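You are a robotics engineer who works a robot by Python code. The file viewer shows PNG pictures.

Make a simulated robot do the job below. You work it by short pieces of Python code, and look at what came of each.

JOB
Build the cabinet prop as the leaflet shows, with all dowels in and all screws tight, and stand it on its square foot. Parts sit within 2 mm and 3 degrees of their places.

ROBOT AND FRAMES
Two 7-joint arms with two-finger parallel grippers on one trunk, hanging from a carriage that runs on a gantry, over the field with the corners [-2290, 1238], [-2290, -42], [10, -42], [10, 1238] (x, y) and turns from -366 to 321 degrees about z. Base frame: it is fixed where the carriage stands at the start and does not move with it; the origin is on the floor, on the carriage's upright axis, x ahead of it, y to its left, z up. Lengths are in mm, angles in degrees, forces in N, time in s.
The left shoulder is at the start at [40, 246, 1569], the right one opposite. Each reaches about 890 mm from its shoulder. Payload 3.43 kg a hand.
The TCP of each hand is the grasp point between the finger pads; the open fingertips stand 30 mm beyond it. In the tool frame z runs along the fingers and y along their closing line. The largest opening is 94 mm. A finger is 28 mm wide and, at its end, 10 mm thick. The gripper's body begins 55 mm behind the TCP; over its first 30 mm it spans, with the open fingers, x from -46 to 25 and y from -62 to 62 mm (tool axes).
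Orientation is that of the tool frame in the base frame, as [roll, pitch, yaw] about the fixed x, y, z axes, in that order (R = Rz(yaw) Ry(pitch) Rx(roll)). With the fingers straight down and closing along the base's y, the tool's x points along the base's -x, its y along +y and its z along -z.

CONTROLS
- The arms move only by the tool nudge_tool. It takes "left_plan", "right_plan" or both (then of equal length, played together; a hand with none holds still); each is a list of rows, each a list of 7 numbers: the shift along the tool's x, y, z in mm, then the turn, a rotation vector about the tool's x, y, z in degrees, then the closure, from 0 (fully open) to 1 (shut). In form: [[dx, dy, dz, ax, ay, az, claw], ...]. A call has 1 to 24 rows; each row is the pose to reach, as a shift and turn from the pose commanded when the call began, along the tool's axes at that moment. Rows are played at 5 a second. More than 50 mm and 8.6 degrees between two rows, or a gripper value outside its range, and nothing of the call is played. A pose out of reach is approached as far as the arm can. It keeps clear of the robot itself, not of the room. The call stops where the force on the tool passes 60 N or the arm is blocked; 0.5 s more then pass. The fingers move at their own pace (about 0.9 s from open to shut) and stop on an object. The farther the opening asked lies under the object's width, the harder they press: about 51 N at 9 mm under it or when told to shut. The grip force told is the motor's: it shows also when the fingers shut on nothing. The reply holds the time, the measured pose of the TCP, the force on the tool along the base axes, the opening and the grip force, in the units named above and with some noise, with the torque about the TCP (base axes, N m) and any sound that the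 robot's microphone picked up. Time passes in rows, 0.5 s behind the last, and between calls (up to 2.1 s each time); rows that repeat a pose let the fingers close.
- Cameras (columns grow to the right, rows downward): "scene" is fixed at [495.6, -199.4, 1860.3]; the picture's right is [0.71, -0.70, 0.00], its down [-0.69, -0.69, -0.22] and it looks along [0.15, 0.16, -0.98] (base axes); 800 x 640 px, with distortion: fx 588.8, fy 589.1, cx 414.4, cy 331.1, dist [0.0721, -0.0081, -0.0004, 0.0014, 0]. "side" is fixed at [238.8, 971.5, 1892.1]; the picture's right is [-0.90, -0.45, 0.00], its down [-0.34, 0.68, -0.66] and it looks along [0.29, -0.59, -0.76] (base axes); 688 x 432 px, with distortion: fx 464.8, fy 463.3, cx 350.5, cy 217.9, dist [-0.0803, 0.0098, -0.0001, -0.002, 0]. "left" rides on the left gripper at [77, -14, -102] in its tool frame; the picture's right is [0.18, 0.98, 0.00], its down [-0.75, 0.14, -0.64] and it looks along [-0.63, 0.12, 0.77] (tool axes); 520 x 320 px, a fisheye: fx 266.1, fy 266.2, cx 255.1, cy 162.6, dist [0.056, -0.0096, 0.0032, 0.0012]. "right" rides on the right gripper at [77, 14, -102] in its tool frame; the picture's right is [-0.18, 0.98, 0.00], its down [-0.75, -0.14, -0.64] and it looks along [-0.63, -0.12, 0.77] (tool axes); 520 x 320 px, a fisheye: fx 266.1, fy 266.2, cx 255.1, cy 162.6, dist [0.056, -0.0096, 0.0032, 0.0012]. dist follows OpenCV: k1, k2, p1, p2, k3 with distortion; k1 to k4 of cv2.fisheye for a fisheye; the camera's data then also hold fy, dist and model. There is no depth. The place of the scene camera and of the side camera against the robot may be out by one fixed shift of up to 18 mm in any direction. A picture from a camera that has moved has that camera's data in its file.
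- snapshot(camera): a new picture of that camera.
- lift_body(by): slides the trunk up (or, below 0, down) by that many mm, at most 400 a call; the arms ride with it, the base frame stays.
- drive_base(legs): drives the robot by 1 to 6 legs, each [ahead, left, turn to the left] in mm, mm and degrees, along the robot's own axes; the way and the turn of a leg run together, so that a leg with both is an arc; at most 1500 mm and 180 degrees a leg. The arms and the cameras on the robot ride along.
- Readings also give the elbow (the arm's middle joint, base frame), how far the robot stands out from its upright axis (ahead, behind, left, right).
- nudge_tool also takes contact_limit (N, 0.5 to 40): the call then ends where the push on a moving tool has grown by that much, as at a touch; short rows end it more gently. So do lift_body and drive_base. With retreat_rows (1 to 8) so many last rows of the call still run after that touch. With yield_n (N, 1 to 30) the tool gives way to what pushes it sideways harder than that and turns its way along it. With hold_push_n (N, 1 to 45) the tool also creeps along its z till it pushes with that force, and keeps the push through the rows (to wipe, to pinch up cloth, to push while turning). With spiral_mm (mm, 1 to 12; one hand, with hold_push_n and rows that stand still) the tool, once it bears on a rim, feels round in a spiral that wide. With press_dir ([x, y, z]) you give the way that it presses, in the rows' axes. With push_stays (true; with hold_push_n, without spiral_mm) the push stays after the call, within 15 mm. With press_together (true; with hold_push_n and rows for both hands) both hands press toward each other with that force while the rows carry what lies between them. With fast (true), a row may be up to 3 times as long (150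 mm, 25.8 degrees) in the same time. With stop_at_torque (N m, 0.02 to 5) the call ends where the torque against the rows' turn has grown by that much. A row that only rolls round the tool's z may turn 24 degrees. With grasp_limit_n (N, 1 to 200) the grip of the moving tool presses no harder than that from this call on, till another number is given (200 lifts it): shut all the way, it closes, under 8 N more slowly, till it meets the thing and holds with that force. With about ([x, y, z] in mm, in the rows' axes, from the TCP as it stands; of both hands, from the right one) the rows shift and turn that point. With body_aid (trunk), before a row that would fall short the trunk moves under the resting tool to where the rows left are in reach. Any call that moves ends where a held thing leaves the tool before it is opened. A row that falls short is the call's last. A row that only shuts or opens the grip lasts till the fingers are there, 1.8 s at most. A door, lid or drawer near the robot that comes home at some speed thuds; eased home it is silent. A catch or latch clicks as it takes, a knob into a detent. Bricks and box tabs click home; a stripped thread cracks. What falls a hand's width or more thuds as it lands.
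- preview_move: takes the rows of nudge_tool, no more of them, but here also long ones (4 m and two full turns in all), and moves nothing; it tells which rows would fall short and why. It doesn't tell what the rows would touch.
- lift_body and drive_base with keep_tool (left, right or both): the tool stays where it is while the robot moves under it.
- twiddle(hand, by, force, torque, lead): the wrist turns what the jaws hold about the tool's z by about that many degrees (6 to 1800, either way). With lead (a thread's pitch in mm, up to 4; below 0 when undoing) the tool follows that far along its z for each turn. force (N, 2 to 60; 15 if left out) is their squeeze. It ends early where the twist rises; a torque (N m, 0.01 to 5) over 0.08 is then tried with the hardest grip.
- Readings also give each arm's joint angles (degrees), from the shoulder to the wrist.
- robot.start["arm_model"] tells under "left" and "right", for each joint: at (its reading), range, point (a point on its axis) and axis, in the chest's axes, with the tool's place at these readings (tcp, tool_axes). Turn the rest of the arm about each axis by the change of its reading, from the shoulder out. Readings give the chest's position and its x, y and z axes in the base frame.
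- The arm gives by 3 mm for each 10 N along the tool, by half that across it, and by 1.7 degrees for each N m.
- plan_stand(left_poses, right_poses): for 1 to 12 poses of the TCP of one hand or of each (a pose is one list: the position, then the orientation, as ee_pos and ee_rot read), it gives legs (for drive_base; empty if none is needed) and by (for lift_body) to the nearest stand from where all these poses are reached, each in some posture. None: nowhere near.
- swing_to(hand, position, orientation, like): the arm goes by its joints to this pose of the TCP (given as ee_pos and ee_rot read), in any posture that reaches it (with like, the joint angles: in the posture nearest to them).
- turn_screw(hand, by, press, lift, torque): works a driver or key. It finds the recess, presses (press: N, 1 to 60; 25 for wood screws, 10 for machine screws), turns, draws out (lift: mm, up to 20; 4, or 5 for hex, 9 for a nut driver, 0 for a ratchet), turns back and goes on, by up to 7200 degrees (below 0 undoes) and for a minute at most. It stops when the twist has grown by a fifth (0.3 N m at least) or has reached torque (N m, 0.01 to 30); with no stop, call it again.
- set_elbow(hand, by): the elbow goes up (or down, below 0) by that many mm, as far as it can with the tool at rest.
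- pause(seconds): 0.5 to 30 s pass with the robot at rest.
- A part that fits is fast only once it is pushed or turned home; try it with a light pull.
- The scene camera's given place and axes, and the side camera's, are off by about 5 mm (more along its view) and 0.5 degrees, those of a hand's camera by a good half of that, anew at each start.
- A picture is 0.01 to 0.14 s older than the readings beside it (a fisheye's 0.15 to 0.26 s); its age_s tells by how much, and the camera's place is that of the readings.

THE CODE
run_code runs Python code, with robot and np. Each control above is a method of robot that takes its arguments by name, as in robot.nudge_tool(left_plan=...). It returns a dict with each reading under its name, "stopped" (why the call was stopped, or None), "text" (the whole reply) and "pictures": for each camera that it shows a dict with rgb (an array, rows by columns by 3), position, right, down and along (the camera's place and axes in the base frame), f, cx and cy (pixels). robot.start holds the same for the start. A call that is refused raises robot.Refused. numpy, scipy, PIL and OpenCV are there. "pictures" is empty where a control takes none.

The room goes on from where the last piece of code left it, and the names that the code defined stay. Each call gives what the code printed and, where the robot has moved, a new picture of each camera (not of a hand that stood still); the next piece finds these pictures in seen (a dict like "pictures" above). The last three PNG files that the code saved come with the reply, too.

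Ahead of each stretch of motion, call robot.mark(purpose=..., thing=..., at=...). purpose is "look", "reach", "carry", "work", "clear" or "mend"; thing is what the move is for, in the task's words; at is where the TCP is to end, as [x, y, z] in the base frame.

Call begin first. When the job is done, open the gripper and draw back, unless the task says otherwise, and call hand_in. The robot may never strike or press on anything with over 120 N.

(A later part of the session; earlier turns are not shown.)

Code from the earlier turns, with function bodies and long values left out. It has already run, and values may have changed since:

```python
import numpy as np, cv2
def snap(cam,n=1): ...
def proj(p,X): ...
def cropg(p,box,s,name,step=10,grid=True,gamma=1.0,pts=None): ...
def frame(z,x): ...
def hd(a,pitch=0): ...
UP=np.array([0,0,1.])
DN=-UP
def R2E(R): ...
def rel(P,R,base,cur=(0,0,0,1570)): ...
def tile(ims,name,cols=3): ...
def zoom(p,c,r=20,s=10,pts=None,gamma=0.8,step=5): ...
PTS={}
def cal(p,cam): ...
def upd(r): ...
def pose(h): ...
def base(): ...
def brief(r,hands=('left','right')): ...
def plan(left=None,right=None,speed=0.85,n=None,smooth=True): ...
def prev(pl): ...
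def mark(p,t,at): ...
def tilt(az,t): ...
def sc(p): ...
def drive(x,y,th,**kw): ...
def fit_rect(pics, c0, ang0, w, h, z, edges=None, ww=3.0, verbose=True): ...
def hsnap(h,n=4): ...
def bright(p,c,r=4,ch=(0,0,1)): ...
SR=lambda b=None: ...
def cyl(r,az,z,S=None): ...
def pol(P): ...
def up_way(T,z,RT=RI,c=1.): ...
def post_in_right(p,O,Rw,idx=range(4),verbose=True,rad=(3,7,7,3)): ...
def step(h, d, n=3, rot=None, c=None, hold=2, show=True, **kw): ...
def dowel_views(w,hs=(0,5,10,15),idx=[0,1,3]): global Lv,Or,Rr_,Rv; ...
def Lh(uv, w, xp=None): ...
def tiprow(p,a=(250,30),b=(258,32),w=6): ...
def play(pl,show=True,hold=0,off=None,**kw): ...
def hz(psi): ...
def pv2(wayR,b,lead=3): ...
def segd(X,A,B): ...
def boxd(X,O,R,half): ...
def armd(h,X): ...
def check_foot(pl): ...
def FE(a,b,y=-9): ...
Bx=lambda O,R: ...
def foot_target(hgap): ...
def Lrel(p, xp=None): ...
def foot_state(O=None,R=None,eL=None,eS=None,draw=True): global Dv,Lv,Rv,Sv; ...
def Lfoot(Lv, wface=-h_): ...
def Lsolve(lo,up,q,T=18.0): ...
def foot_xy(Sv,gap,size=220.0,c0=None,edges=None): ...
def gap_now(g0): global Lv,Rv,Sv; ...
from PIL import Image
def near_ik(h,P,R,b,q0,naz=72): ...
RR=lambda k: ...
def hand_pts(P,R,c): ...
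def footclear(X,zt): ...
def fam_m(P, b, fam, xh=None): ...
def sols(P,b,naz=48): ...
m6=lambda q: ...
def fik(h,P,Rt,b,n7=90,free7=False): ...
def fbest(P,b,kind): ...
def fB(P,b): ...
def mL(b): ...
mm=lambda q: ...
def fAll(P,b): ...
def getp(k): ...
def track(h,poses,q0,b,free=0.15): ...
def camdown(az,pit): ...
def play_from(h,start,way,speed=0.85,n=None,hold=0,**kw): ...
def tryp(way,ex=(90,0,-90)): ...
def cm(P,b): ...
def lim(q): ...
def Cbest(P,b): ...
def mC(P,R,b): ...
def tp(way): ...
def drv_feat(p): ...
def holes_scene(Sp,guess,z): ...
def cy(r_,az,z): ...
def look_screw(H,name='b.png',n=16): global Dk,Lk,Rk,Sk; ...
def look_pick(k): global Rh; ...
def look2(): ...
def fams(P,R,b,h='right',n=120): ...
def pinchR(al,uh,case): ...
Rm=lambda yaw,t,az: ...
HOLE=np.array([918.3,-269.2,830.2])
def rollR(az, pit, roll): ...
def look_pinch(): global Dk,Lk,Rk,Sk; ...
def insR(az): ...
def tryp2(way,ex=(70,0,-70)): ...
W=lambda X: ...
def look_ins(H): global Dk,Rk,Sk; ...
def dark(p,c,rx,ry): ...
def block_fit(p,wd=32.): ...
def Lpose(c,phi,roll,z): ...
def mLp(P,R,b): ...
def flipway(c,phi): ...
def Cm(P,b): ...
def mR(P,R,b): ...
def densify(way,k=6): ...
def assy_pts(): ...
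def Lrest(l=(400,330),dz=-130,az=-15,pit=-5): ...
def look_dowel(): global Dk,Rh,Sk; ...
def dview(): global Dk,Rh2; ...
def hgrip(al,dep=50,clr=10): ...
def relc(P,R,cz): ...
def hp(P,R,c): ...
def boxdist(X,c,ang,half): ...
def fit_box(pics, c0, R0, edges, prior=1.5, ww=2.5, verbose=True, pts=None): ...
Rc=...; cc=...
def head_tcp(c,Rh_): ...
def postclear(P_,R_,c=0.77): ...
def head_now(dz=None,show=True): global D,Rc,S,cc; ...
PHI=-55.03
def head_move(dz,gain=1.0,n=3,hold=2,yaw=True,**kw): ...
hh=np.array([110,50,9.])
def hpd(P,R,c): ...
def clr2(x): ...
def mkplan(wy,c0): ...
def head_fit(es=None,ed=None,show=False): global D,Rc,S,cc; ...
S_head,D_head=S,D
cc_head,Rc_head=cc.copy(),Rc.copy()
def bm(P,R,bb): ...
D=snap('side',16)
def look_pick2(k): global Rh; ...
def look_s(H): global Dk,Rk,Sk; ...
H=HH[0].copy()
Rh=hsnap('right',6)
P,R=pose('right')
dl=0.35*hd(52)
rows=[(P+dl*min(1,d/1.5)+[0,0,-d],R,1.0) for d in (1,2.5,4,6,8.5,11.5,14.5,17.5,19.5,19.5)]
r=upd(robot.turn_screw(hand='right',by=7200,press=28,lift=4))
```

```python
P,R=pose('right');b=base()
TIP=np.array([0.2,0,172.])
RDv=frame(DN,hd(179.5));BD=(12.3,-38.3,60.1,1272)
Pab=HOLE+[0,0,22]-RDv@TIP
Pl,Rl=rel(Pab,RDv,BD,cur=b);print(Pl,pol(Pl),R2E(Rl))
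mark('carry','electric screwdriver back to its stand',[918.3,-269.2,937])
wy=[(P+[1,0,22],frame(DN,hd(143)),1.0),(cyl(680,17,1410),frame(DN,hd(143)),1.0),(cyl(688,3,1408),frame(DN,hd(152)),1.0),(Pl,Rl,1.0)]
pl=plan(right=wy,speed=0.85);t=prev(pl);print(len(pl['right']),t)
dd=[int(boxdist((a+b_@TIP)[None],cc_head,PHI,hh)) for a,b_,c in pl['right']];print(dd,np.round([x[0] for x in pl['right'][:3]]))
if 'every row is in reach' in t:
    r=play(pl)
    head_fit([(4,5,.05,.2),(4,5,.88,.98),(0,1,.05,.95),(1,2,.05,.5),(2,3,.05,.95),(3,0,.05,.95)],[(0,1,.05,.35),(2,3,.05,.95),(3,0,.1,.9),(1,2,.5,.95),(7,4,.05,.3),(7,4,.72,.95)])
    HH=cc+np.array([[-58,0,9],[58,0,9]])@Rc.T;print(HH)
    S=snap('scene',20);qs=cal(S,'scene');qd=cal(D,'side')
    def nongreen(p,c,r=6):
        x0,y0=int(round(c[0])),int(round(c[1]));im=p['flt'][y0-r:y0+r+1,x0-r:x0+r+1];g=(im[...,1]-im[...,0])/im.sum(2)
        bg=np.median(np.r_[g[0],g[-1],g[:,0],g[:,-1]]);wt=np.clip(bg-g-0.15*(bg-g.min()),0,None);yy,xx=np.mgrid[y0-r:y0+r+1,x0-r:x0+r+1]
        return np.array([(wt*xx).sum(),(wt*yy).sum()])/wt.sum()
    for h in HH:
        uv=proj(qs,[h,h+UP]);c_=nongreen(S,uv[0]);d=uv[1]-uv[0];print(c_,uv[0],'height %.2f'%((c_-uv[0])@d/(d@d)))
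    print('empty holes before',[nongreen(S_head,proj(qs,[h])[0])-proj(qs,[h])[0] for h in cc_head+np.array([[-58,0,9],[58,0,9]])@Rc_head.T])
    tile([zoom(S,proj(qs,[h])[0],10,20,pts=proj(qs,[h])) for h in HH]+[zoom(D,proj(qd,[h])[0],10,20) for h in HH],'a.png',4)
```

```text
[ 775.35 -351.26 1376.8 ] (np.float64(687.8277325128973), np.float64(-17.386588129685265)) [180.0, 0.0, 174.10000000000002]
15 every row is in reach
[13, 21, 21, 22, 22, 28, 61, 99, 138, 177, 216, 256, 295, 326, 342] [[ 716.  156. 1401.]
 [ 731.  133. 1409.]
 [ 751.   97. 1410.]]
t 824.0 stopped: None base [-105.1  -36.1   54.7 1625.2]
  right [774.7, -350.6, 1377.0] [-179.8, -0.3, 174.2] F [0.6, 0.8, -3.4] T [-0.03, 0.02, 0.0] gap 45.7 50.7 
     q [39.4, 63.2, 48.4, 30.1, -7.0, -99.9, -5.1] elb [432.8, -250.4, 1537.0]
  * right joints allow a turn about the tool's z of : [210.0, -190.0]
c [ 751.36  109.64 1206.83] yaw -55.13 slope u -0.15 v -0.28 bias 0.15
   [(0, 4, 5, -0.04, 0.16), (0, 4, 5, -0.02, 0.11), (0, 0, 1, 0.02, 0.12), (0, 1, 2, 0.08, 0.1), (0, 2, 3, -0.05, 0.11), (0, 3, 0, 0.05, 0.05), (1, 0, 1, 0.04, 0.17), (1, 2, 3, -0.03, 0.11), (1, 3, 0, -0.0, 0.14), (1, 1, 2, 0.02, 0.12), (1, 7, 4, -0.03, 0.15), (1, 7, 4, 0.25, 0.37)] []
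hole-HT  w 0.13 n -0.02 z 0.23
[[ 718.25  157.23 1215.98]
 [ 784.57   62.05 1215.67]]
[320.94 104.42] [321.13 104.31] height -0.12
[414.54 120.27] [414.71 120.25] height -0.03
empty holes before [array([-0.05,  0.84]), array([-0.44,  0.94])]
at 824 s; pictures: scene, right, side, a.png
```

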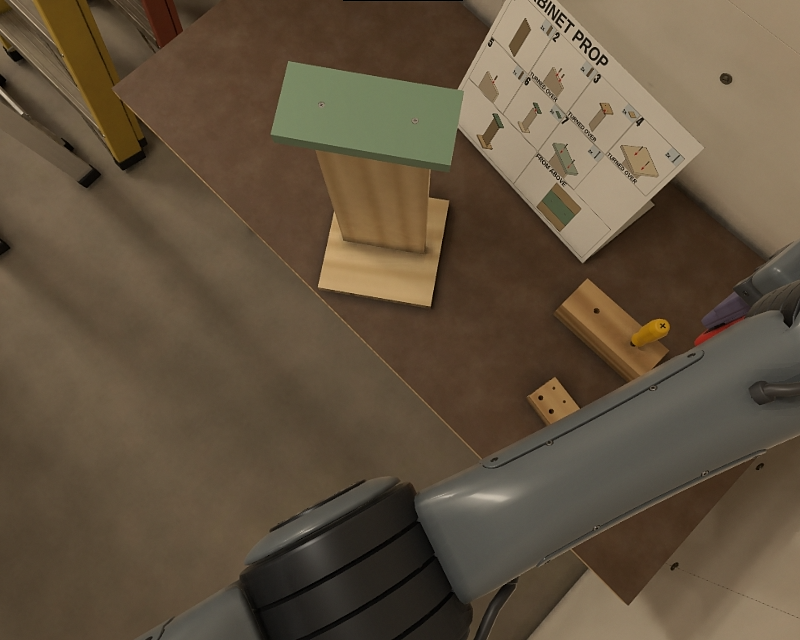

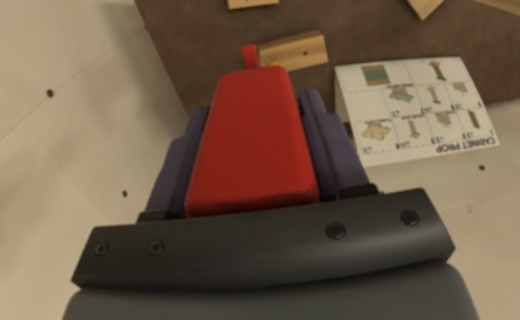

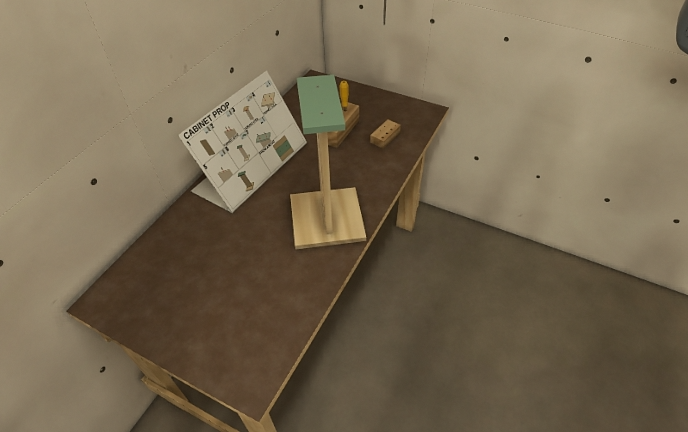

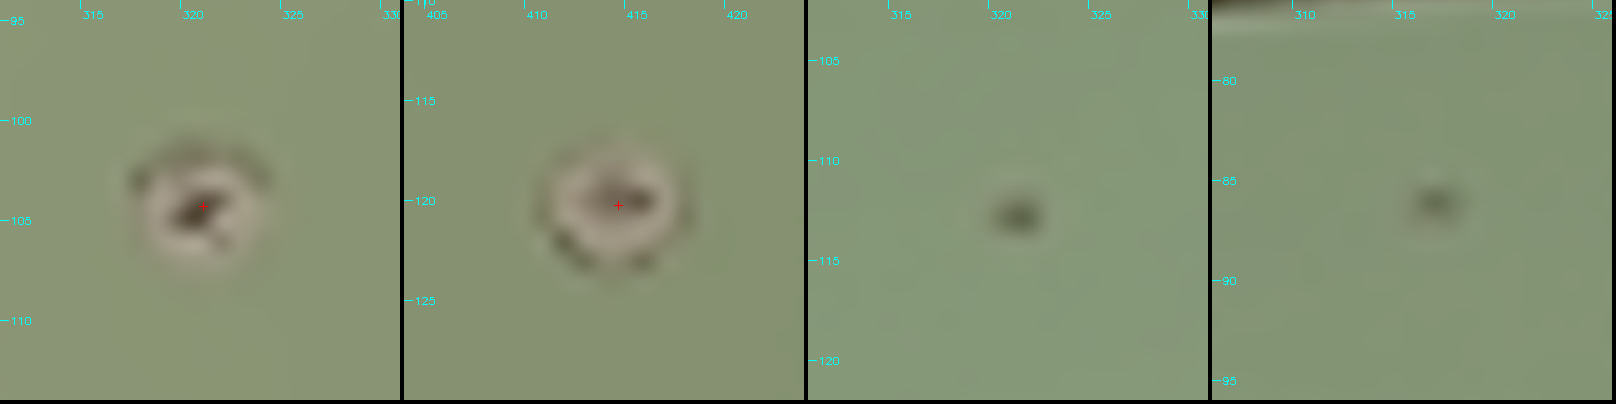

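```python
S0=np.array(Image.open('S.png'))
S=snap('scene',30);D=snap('side',30)
ims=[zoom(S,c_,8,22,gamma=1.0) for c_ in ((321,104),(414.6,120))]+[zoom(S0,c_,8,22,gamma=1.0) for c_ in ((227,131),(321,118))]
ims+=[zoom(S_head,c_,8,22,gamma=1.0) for c_ in ((321,104),(414.6,120))]+[zoom(D,c_,8,22,gamma=1.0) for c_ in ((321.4,112.6),(316.8,86.3))]
tile(ims,'a.png',4)
np.set_printoptions(linewidth=200)
for c_ in ((321,104),(415,120)):
    print(np.round(S['flt'][c_[1]-5:c_[1]+6,c_[0]-5:c_[0]+6].mean(2)).astype(int))
    print(np.round((S['flt'][...,1]-S['flt'][...,0])[c_[1]-5:c_[1]+6,c_[0]-5:c_[0]+6]).astype(int))
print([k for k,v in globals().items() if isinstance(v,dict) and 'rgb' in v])
```

```text
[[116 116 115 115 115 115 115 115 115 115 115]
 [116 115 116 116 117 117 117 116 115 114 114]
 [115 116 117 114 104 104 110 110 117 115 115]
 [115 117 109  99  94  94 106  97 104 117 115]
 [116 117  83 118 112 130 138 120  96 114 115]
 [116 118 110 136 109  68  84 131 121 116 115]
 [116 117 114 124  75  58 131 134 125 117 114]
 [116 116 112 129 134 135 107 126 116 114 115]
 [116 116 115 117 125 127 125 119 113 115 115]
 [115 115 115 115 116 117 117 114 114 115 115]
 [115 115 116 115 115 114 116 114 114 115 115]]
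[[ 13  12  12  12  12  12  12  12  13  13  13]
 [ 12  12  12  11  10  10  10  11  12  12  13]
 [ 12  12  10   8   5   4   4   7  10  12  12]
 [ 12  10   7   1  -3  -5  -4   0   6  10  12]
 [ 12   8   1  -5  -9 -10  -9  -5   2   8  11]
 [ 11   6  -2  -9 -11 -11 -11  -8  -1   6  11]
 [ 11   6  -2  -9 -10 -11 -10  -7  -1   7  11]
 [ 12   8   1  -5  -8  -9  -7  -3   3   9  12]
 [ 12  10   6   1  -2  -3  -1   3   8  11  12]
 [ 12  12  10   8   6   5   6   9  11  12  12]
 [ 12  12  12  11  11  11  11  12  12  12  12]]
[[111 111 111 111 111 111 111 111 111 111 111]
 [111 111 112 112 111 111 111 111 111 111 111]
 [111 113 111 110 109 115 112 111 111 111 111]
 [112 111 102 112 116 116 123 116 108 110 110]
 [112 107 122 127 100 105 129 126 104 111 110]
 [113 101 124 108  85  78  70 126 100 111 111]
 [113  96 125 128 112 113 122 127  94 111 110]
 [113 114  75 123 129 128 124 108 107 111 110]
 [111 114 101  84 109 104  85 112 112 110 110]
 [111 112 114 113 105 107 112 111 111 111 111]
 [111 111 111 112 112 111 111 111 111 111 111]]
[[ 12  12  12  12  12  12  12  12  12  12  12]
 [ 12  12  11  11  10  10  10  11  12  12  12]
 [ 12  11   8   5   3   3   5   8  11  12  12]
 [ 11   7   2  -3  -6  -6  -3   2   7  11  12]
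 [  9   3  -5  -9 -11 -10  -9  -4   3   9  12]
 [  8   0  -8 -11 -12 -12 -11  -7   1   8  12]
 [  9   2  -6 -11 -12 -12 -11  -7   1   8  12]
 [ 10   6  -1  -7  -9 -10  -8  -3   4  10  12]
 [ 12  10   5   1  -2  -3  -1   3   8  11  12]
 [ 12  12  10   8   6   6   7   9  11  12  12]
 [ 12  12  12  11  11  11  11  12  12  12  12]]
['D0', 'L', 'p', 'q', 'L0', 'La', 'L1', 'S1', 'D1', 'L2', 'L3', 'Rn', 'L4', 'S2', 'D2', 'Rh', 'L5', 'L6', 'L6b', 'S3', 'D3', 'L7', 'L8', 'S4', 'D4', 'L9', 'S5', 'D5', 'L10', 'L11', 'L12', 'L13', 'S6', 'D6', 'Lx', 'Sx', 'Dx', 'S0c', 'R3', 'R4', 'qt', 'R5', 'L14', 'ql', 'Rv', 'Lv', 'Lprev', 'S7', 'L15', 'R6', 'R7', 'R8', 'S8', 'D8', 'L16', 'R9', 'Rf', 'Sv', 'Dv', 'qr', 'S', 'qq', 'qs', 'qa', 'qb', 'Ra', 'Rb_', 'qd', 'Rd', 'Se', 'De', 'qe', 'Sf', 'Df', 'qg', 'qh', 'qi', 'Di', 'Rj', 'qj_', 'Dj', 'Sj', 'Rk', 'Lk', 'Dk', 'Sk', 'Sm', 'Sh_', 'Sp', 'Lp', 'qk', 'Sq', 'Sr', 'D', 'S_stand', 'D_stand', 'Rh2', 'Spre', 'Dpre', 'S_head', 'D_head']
at 824 s; pictures: a.png
```

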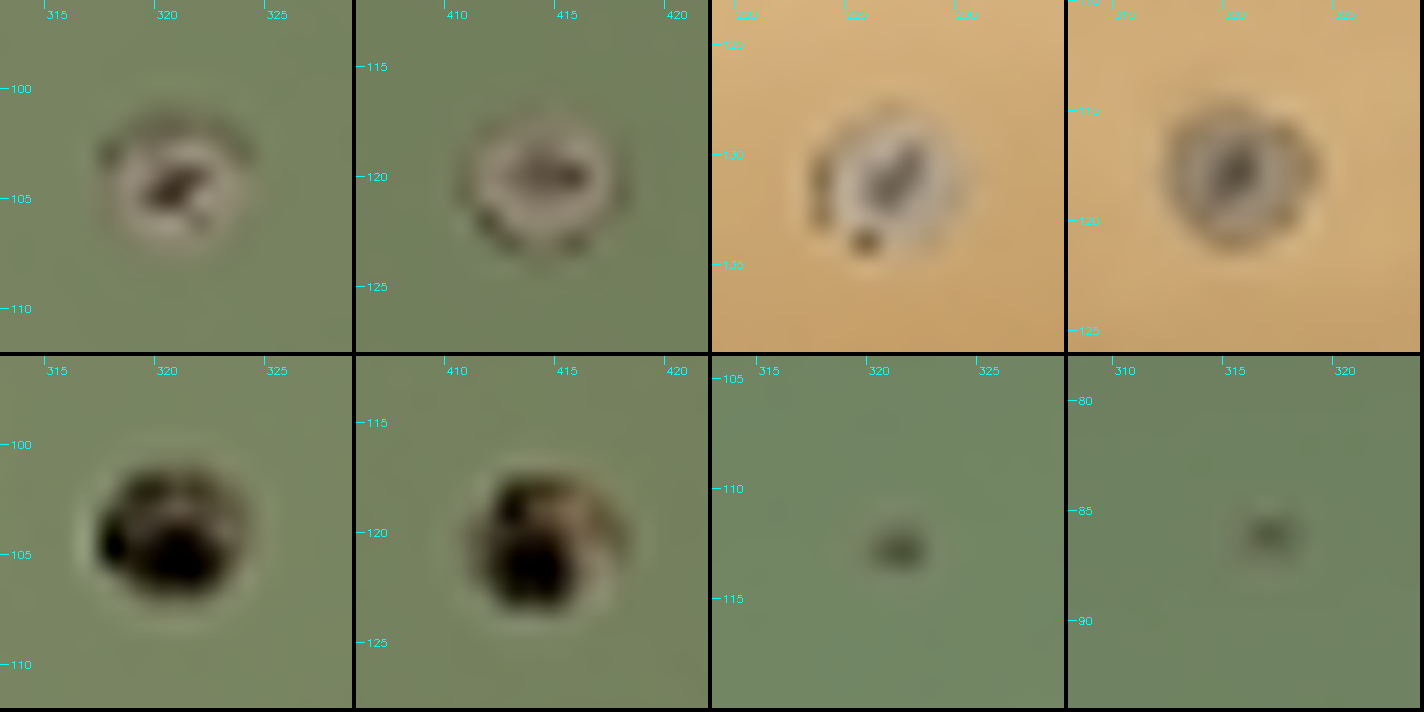

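```python
qs=cal(S,'scene');print(proj(qs,[[718.02,157.25,1215.9],[784.46,62.27,1215.7]]))
P,R=pose('right')
r=upd(robot.lift_body(by=float(Pab[2]-P[2])));brief(r,['right'])
r=drive(10,-42,60)
def look_hole():
    global Rh
    Rh=hsnap('right',8);qr=cal(Rh,'right');tip=Rh['P']+Rh['R']@TIP
    print('tip-HOLE',tip-HOLE);pts=[HOLE,tip];print(proj(qr,pts))
    corners=[PTS['std0'],PTS['std3']]
    Image.fromarray(cropg(Rh,(170,0,330,90),8,None,pts=proj(qr,pts+corners),gamma=0.8)).save('b.png')
look_hole()
```

```text
[[320.98 104.46]
 [414.52 120.18]]
t 828.7 stopped: None base [-105.1  -36.1   54.7 1272.9]
  right [775.7, -351.1, 1025.7] [-179.8, -0.1, 174.1] F [0.4, 0.4, -3.7] T [-0.02, 0.01, 0.01] gap 45.7 50.9 
     q [39.9, 63.9, 48.8, 29.1, -11.5, -99.7, -1.3] elb [431.3, -249.7, 1188.8]
t 830.5 stopped: None base [  12.8  -38.7   60.  1271.8]
  left [18.3, 499.8, 1100.1] [-159.7, 89.6, -137.5] F [0.1, 0.0, 0.4] T [-0.02, 0.0, 0.0] gap 47.6 0.0 
     q [-12.8, 27.6, 22.0, 128.5, -46.0, 0.1, 45.8] elb [-350.0, 172.1, 977.9]
  right [914.1, -268.4, 1025.3] [-179.7, -0.2, 179.4] F [-0.4, 0.3, -4.0] T [0.0, -0.01, 0.02] gap 45.7 51.2 
     q [39.5, 63.7, 49.2, 29.6, -11.5, -99.9, -1.2] elb [560.9, -203.7, 1188.2]
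tip-HOLE [-5.01 -0.09 23.1 ]
[[256.83  47.19]
 [255.79  48.53]]
at 830 s; pictures: scene, right, left, side, b.png
```

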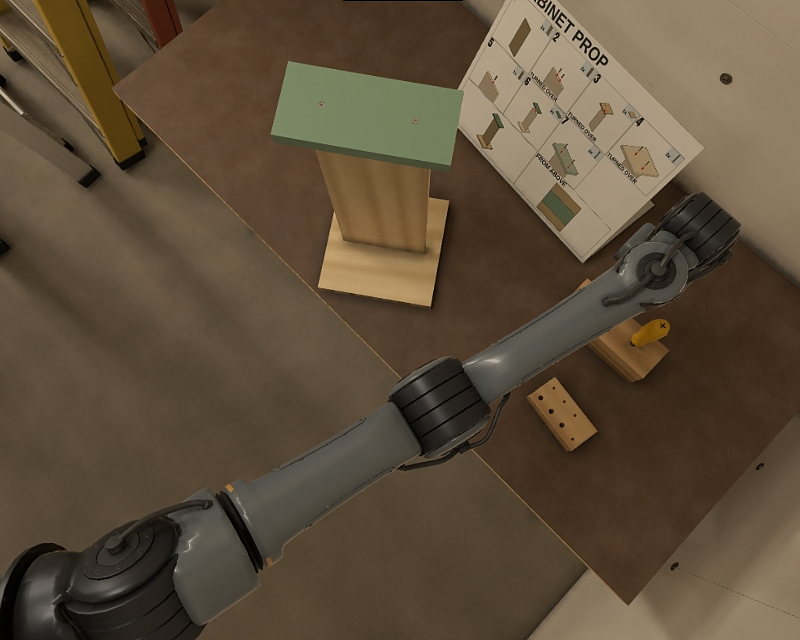

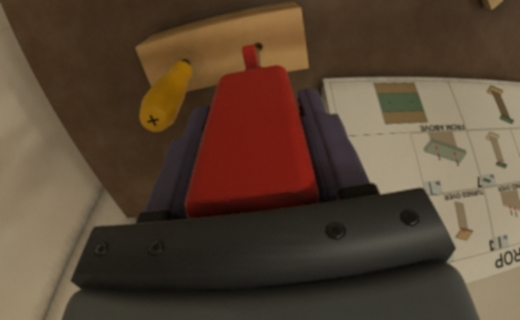

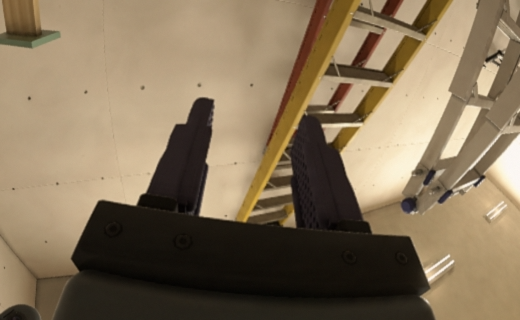

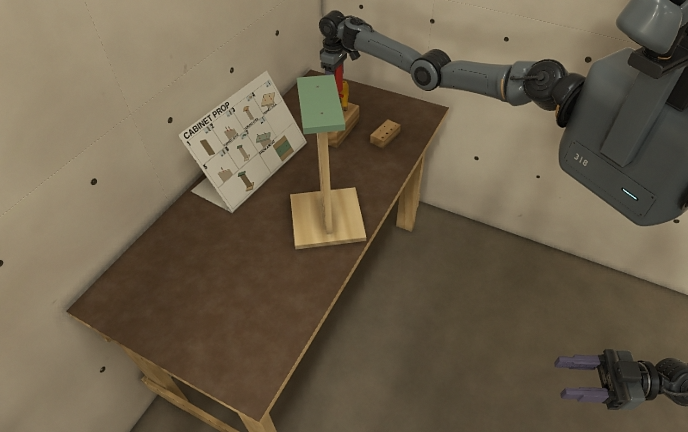

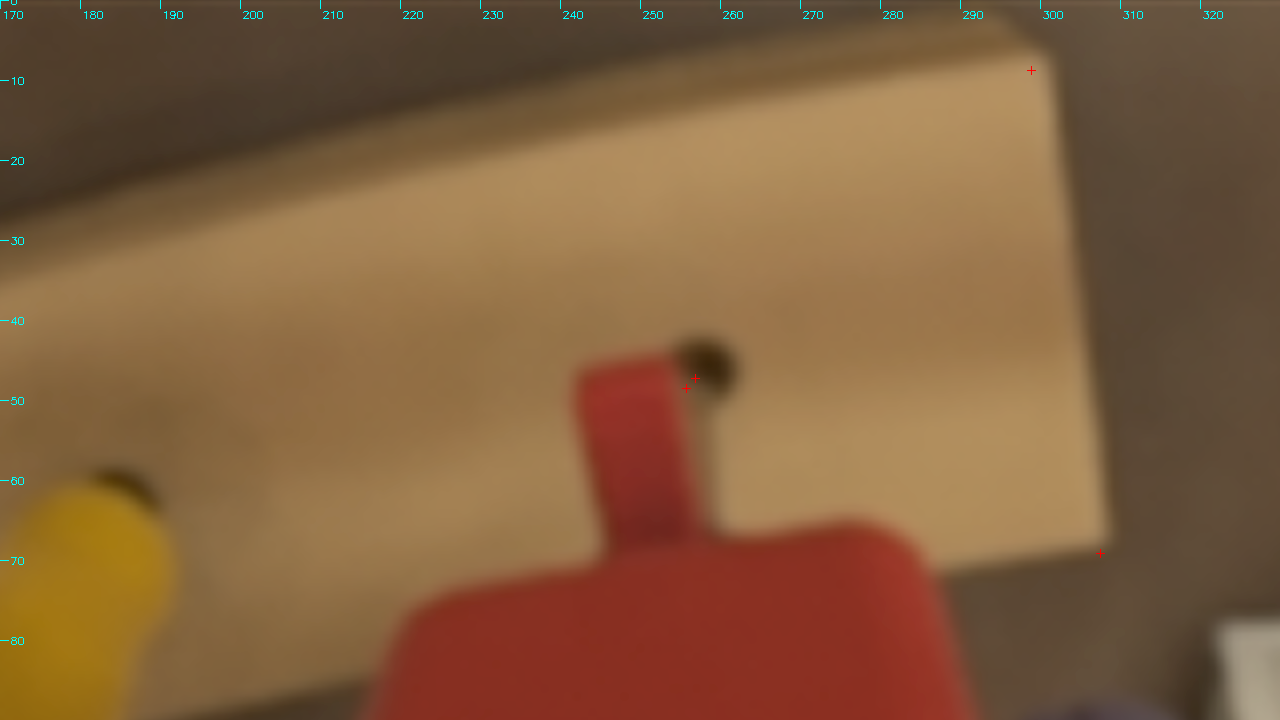

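```python
r=step('right',[3.7,1.0,-17],n=4,hold=2);look_hole()
```

```text
t 831.7 stopped: None base [  13.1  -38.8   60.  1272.7]
  right [918.9, -267.1, 1008.9] [-179.7, -0.1, 179.4] F [0.1, 0.2, -2.1] T [-0.01, 0.02, 0.0] gap 45.7 51.1 
     q [41.5, 64.6, 46.5, 24.6, -10.4, -96.0, -1.9] elb [564.4, -199.6, 1194.0]
  * left_mean force : [0.57, -0.24, 0.23]
  * right_mean force : [0.09, 0.44, -3.15]
  * right joints allow a turn about the tool's z of : [200.0, -180.0]
tip-HOLE [0.09 1.2  6.7 ]
[[255.17  47.07]
 [256.32  48.66]]
at 832 s; pictures: scene, right, side, b.png
```

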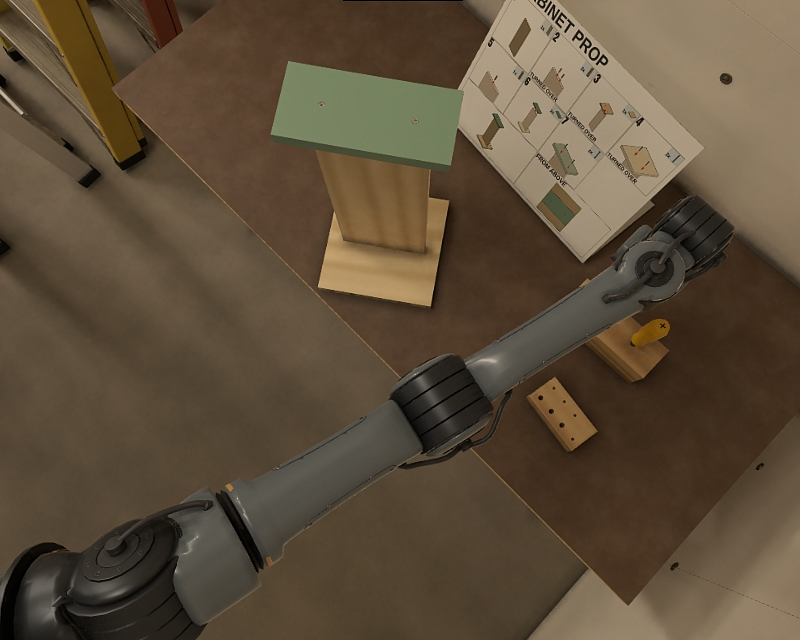

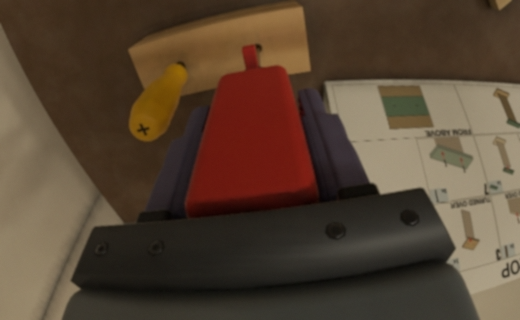

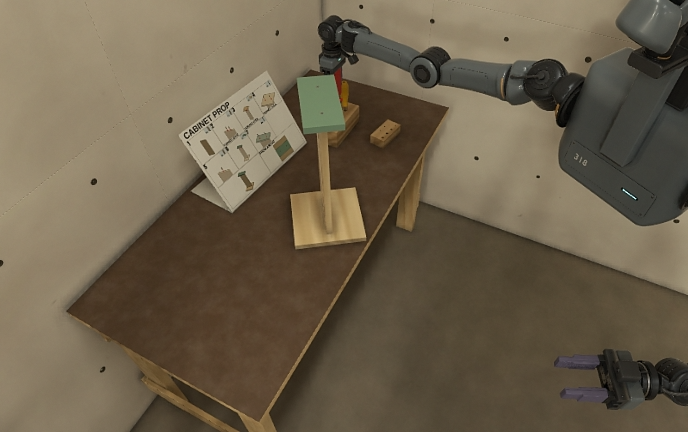

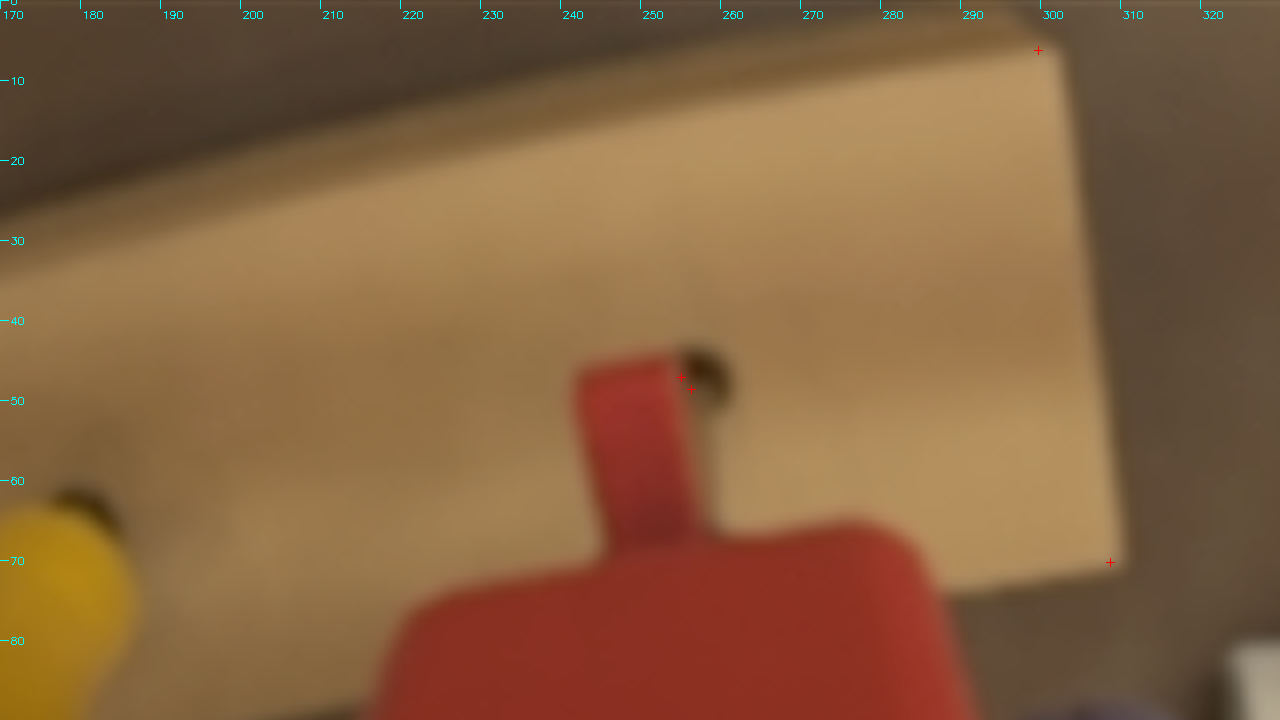

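```python
r=upd(robot.lift_body(by=-74,contact_limit=6));brief(r,['right'])
```

```text
t 837.3 stopped: the force on the tool changed by as much as was asked; the commanded pose is now the measured one base [  13.1  -38.7   60.  1198.2]
  right [919.5, -268.9, 936.4] [-179.8, -0.1, 179.4] F [0.8, 0.6, -2.8] T [-0.03, -0.05, 0.01] gap 45.7 50.8 
     q [42.1, 64.9, 46.0, 24.0, -10.9, -95.8, -1.5] elb [566.0, -201.2, 1122.5]
at 837 s; pictures: scene, right, left, side
```

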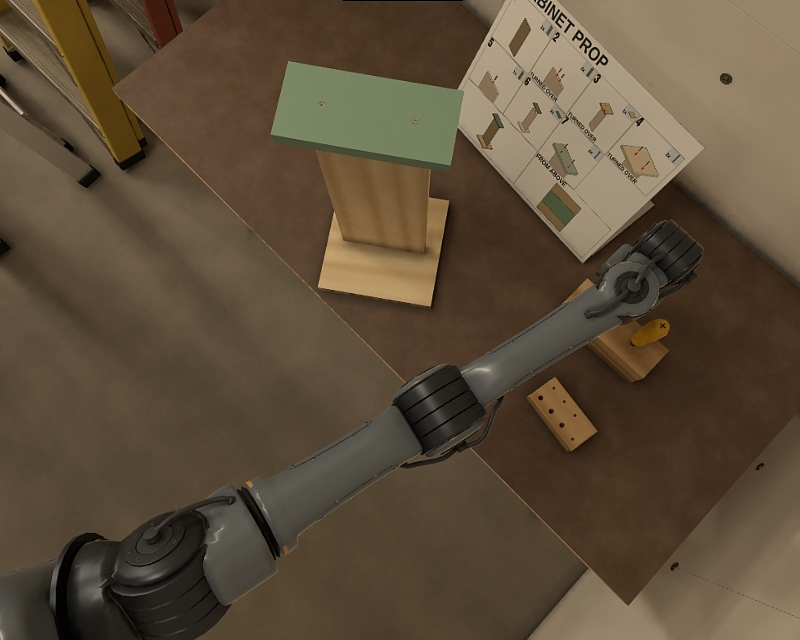

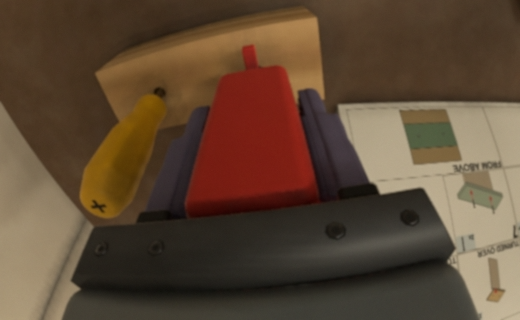

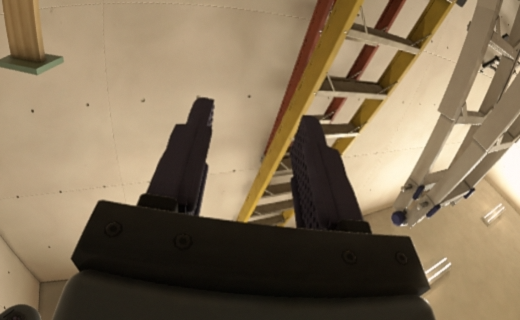

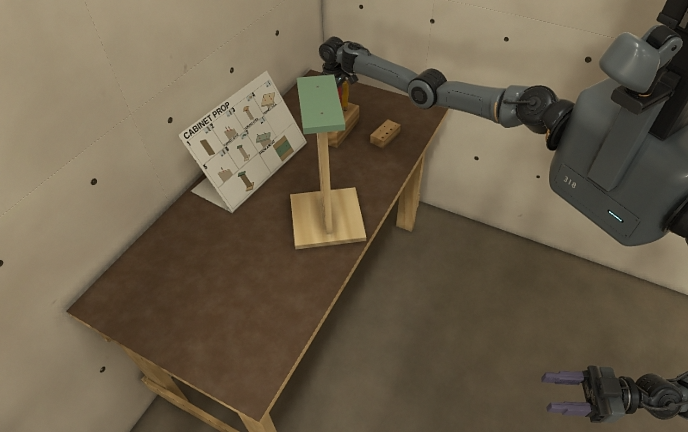

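```python
P,R=pose('right')
Pe=np.array([740,-300,1070.])
mark('clear','electric screwdriver',Pe)
for cand in ([(P+[0,0,40],tilt(-0.6,7),0.3),(np.array([905,-270,1028.]),tilt(-2,26),0.2),(np.array([835,-282,1058.]),tilt(-8,48),0.1),(Pe,tilt(-12,62),0.0)],
             [(P+[3,0,40],tilt(-0.6,10),0.3),(np.array([915,-270,1030.]),tilt(-2,34),0.2),(np.array([845,-282,1055.]),tilt(-8,55),0.1),(Pe,tilt(-12,70),0.0)]):
    pl=mkplan(cand,0.33);pl['right']=[(P,R,0.33)]+pl['right']
    t=prev(pl);dd=[(int(boxdist(hpd(*x),np.array([919.5,-269,929.]),0,np.array([21,21,56.]))),int(boxdist(hpd(*x),np.array([921.6,-352.6,900.]),0,np.array([16,16,56.])))) for x in pl['right']]
    print(len(pl['right']),t,dd)
    if 'every row is in reach' in t and np.min(dd)>=4:
        r=play(pl);break
```

```text
12 every row is in reach [(6, 20), (8, 19), (9, 23), (14, 25), (16, 36), (22, 47), (30, 60), (45, 78), (67, 101), (98, 135), (125, 163), (139, 178)]
t 841.4 stopped: None base [  13.1  -38.8   60.  1198.7]
  right [740.0, -298.8, 1069.9] [-179.8, 62.1, 168.1] F [0.0, 0.2, 0.0] T [0.01, 0.07, 0.03] gap 93.7 0.0 
     q [34.6, 20.3, 100.0, 125.4, -67.0, -86.0, 20.5] elb [450.4, -54.0, 944.8]
  * right joints allow a turn about the tool's z of : [250.0, -200.0]
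at 841 s; pictures: scene, right, left, side
```

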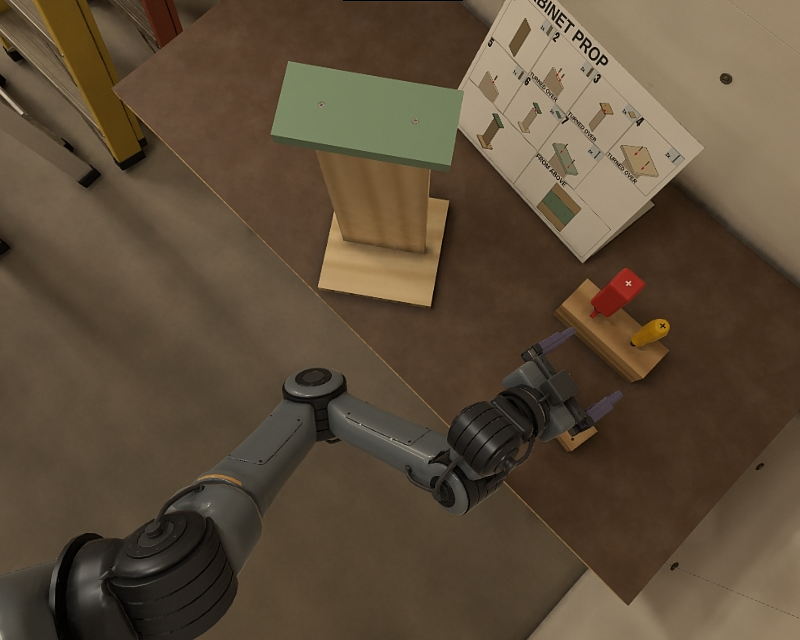

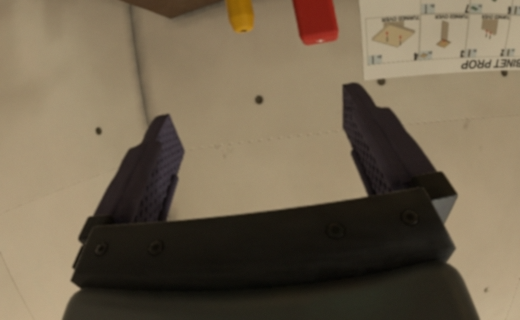

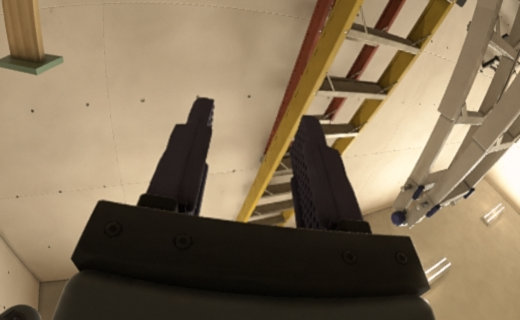

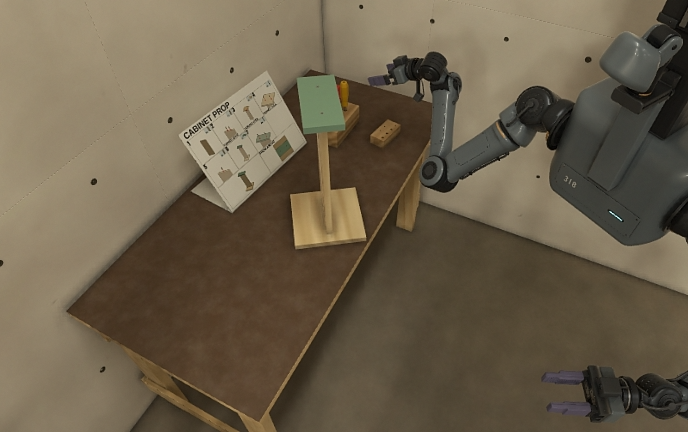

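```python
head_fit([(4,5,.05,.2),(4,5,.88,.98),(0,1,.05,.95),(1,2,.05,.5),(2,3,.05,.95),(3,0,.05,.95)],[(0,1,.05,.35),(2,3,.05,.95),(3,0,.1,.9),(1,2,.5,.95),(7,4,.05,.3),(7,4,.72,.95)])
xf,Cf=fit_rect([('scene',S),('side',D)],(750.4,109.6),-55.1,220,220,777.6,edges=[{0:(0.05,0.95),1:(0.05,0.95),3:(0.4,0.95)},{2:(0.05,0.95),0:(0.1,0.9),3:(0.05,0.95)}],ww=3)
print('head-foot',cc[:2]-xf[:2],'height',cc[2]+9-759.4)
tile([cropg(S,(255,45,480,320),3,None,grid=False),cropg(D,(270,60,385,260),4,None,grid=False)],'a.png',2)
Image.fromarray(cropg(S,(440,0,710,270),4,None,grid=False)).save('b.png')
```

```text
c [ 751.36  109.64 1206.82] yaw -55.14 slope u -0.15 v -0.27 bias 0.15
   [(0, 4, 5, -0.11, 0.32), (0, 4, 5, -0.02, 0.13), (0, 0, 1, 0.0, 0.12), (0, 1, 2, 0.09, 0.09), (0, 2, 3, -0.05, 0.11), (0, 3, 0, 0.04, 0.05), (1, 0, 1, 0.02, 0.11), (1, 2, 3, -0.03, 0.11), (1, 3, 0, -0.02, 0.14), (1, 1, 2, 0.02, 0.12), (1, 7, 4, -0.03, 0.15), (1, 7, 4, 0.2, 0.2)] []
hole-HT  w 0.13 n -0.02 z 0.22
fit [750.36 110.01 -54.99] [(0, 0, 0.0, 0.18), (0, 1, 0.22, 0.27), (0, 3, 0.06, 0.2), (1, 0, 0.01, 0.33), (1, 2, 0.06, 0.36), (1, 3, 0.36, 0.43)]
head-foot [ 1.   -0.38] height 456.4209807729259
at 841 s; pictures: a.png, b.png
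```

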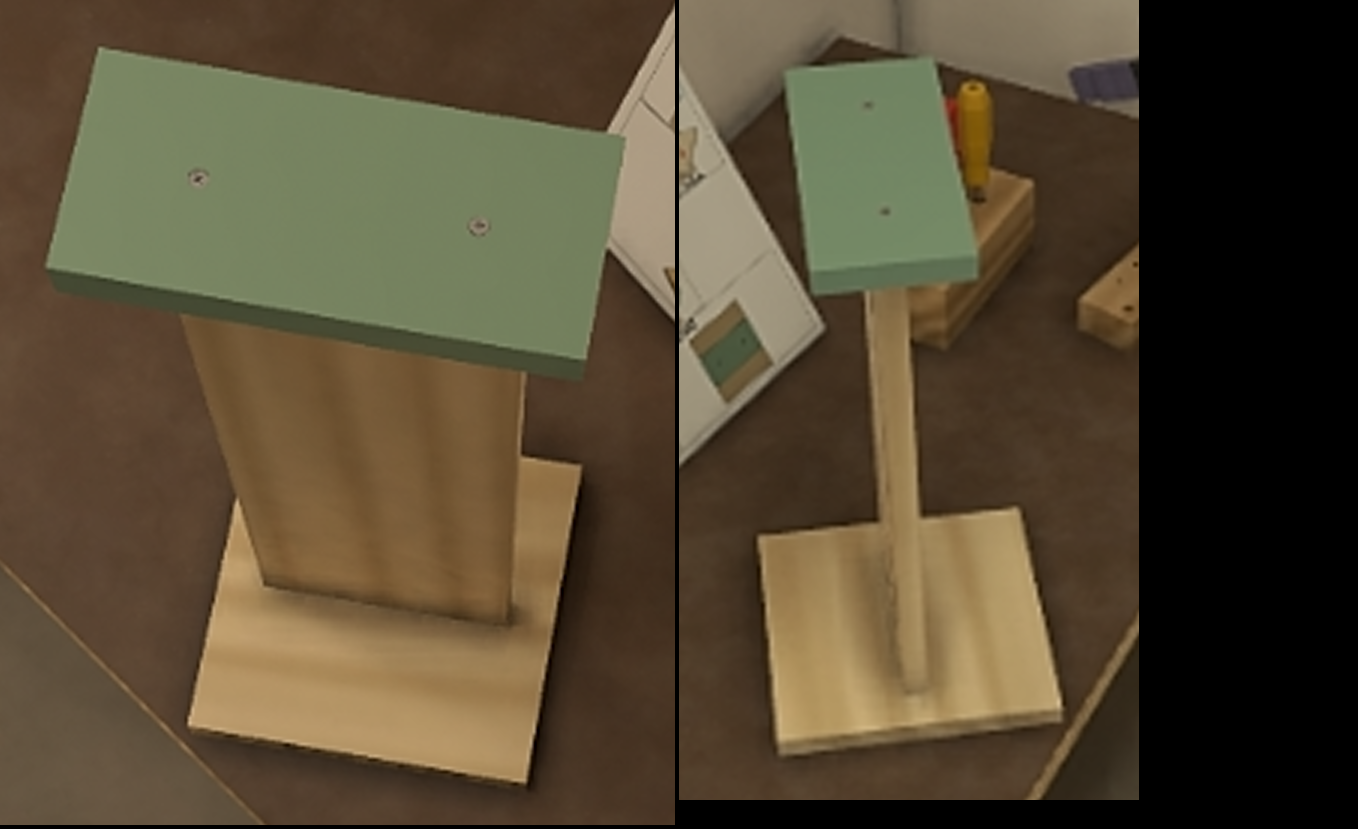

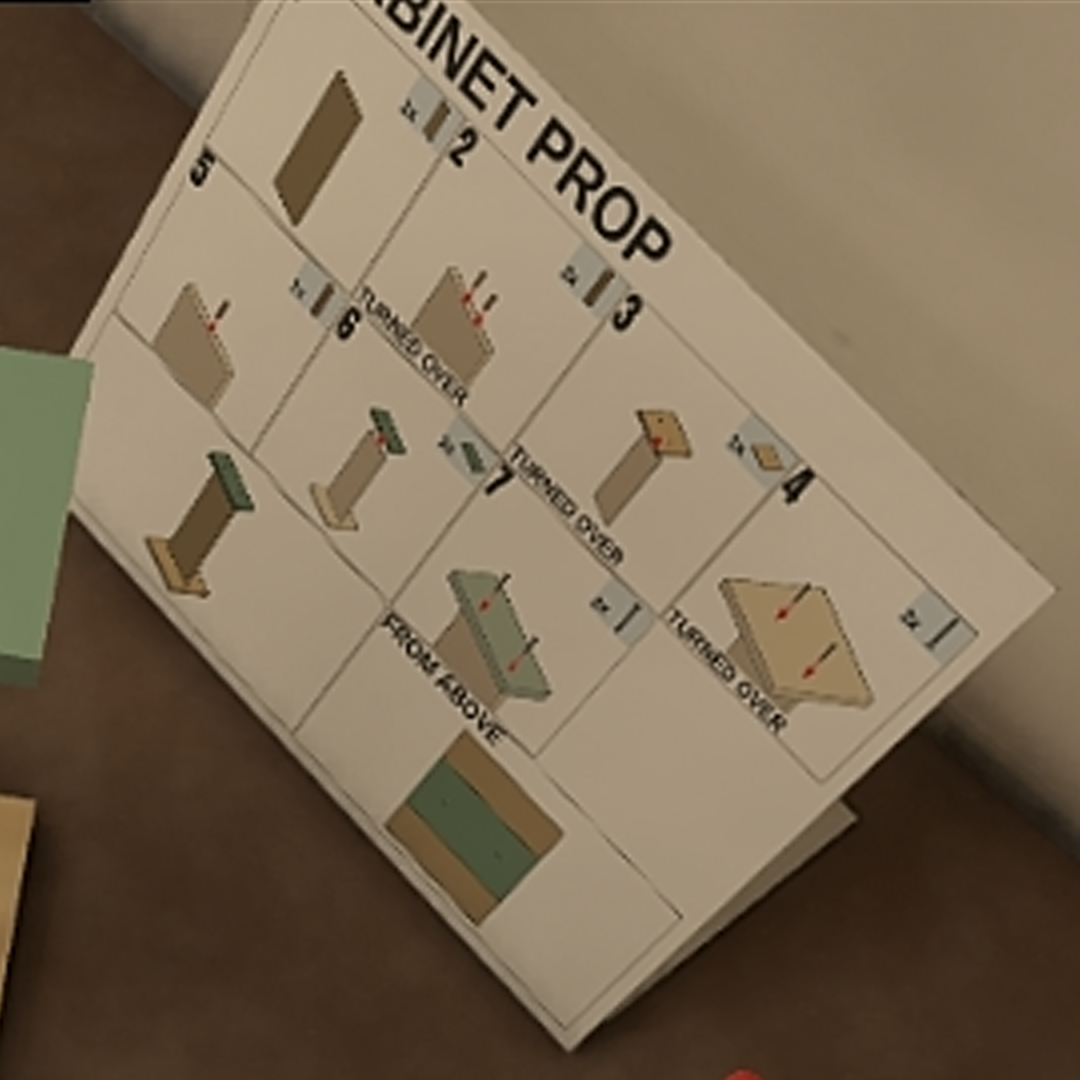

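Request:
hand_in()

```text
Handed in.
```

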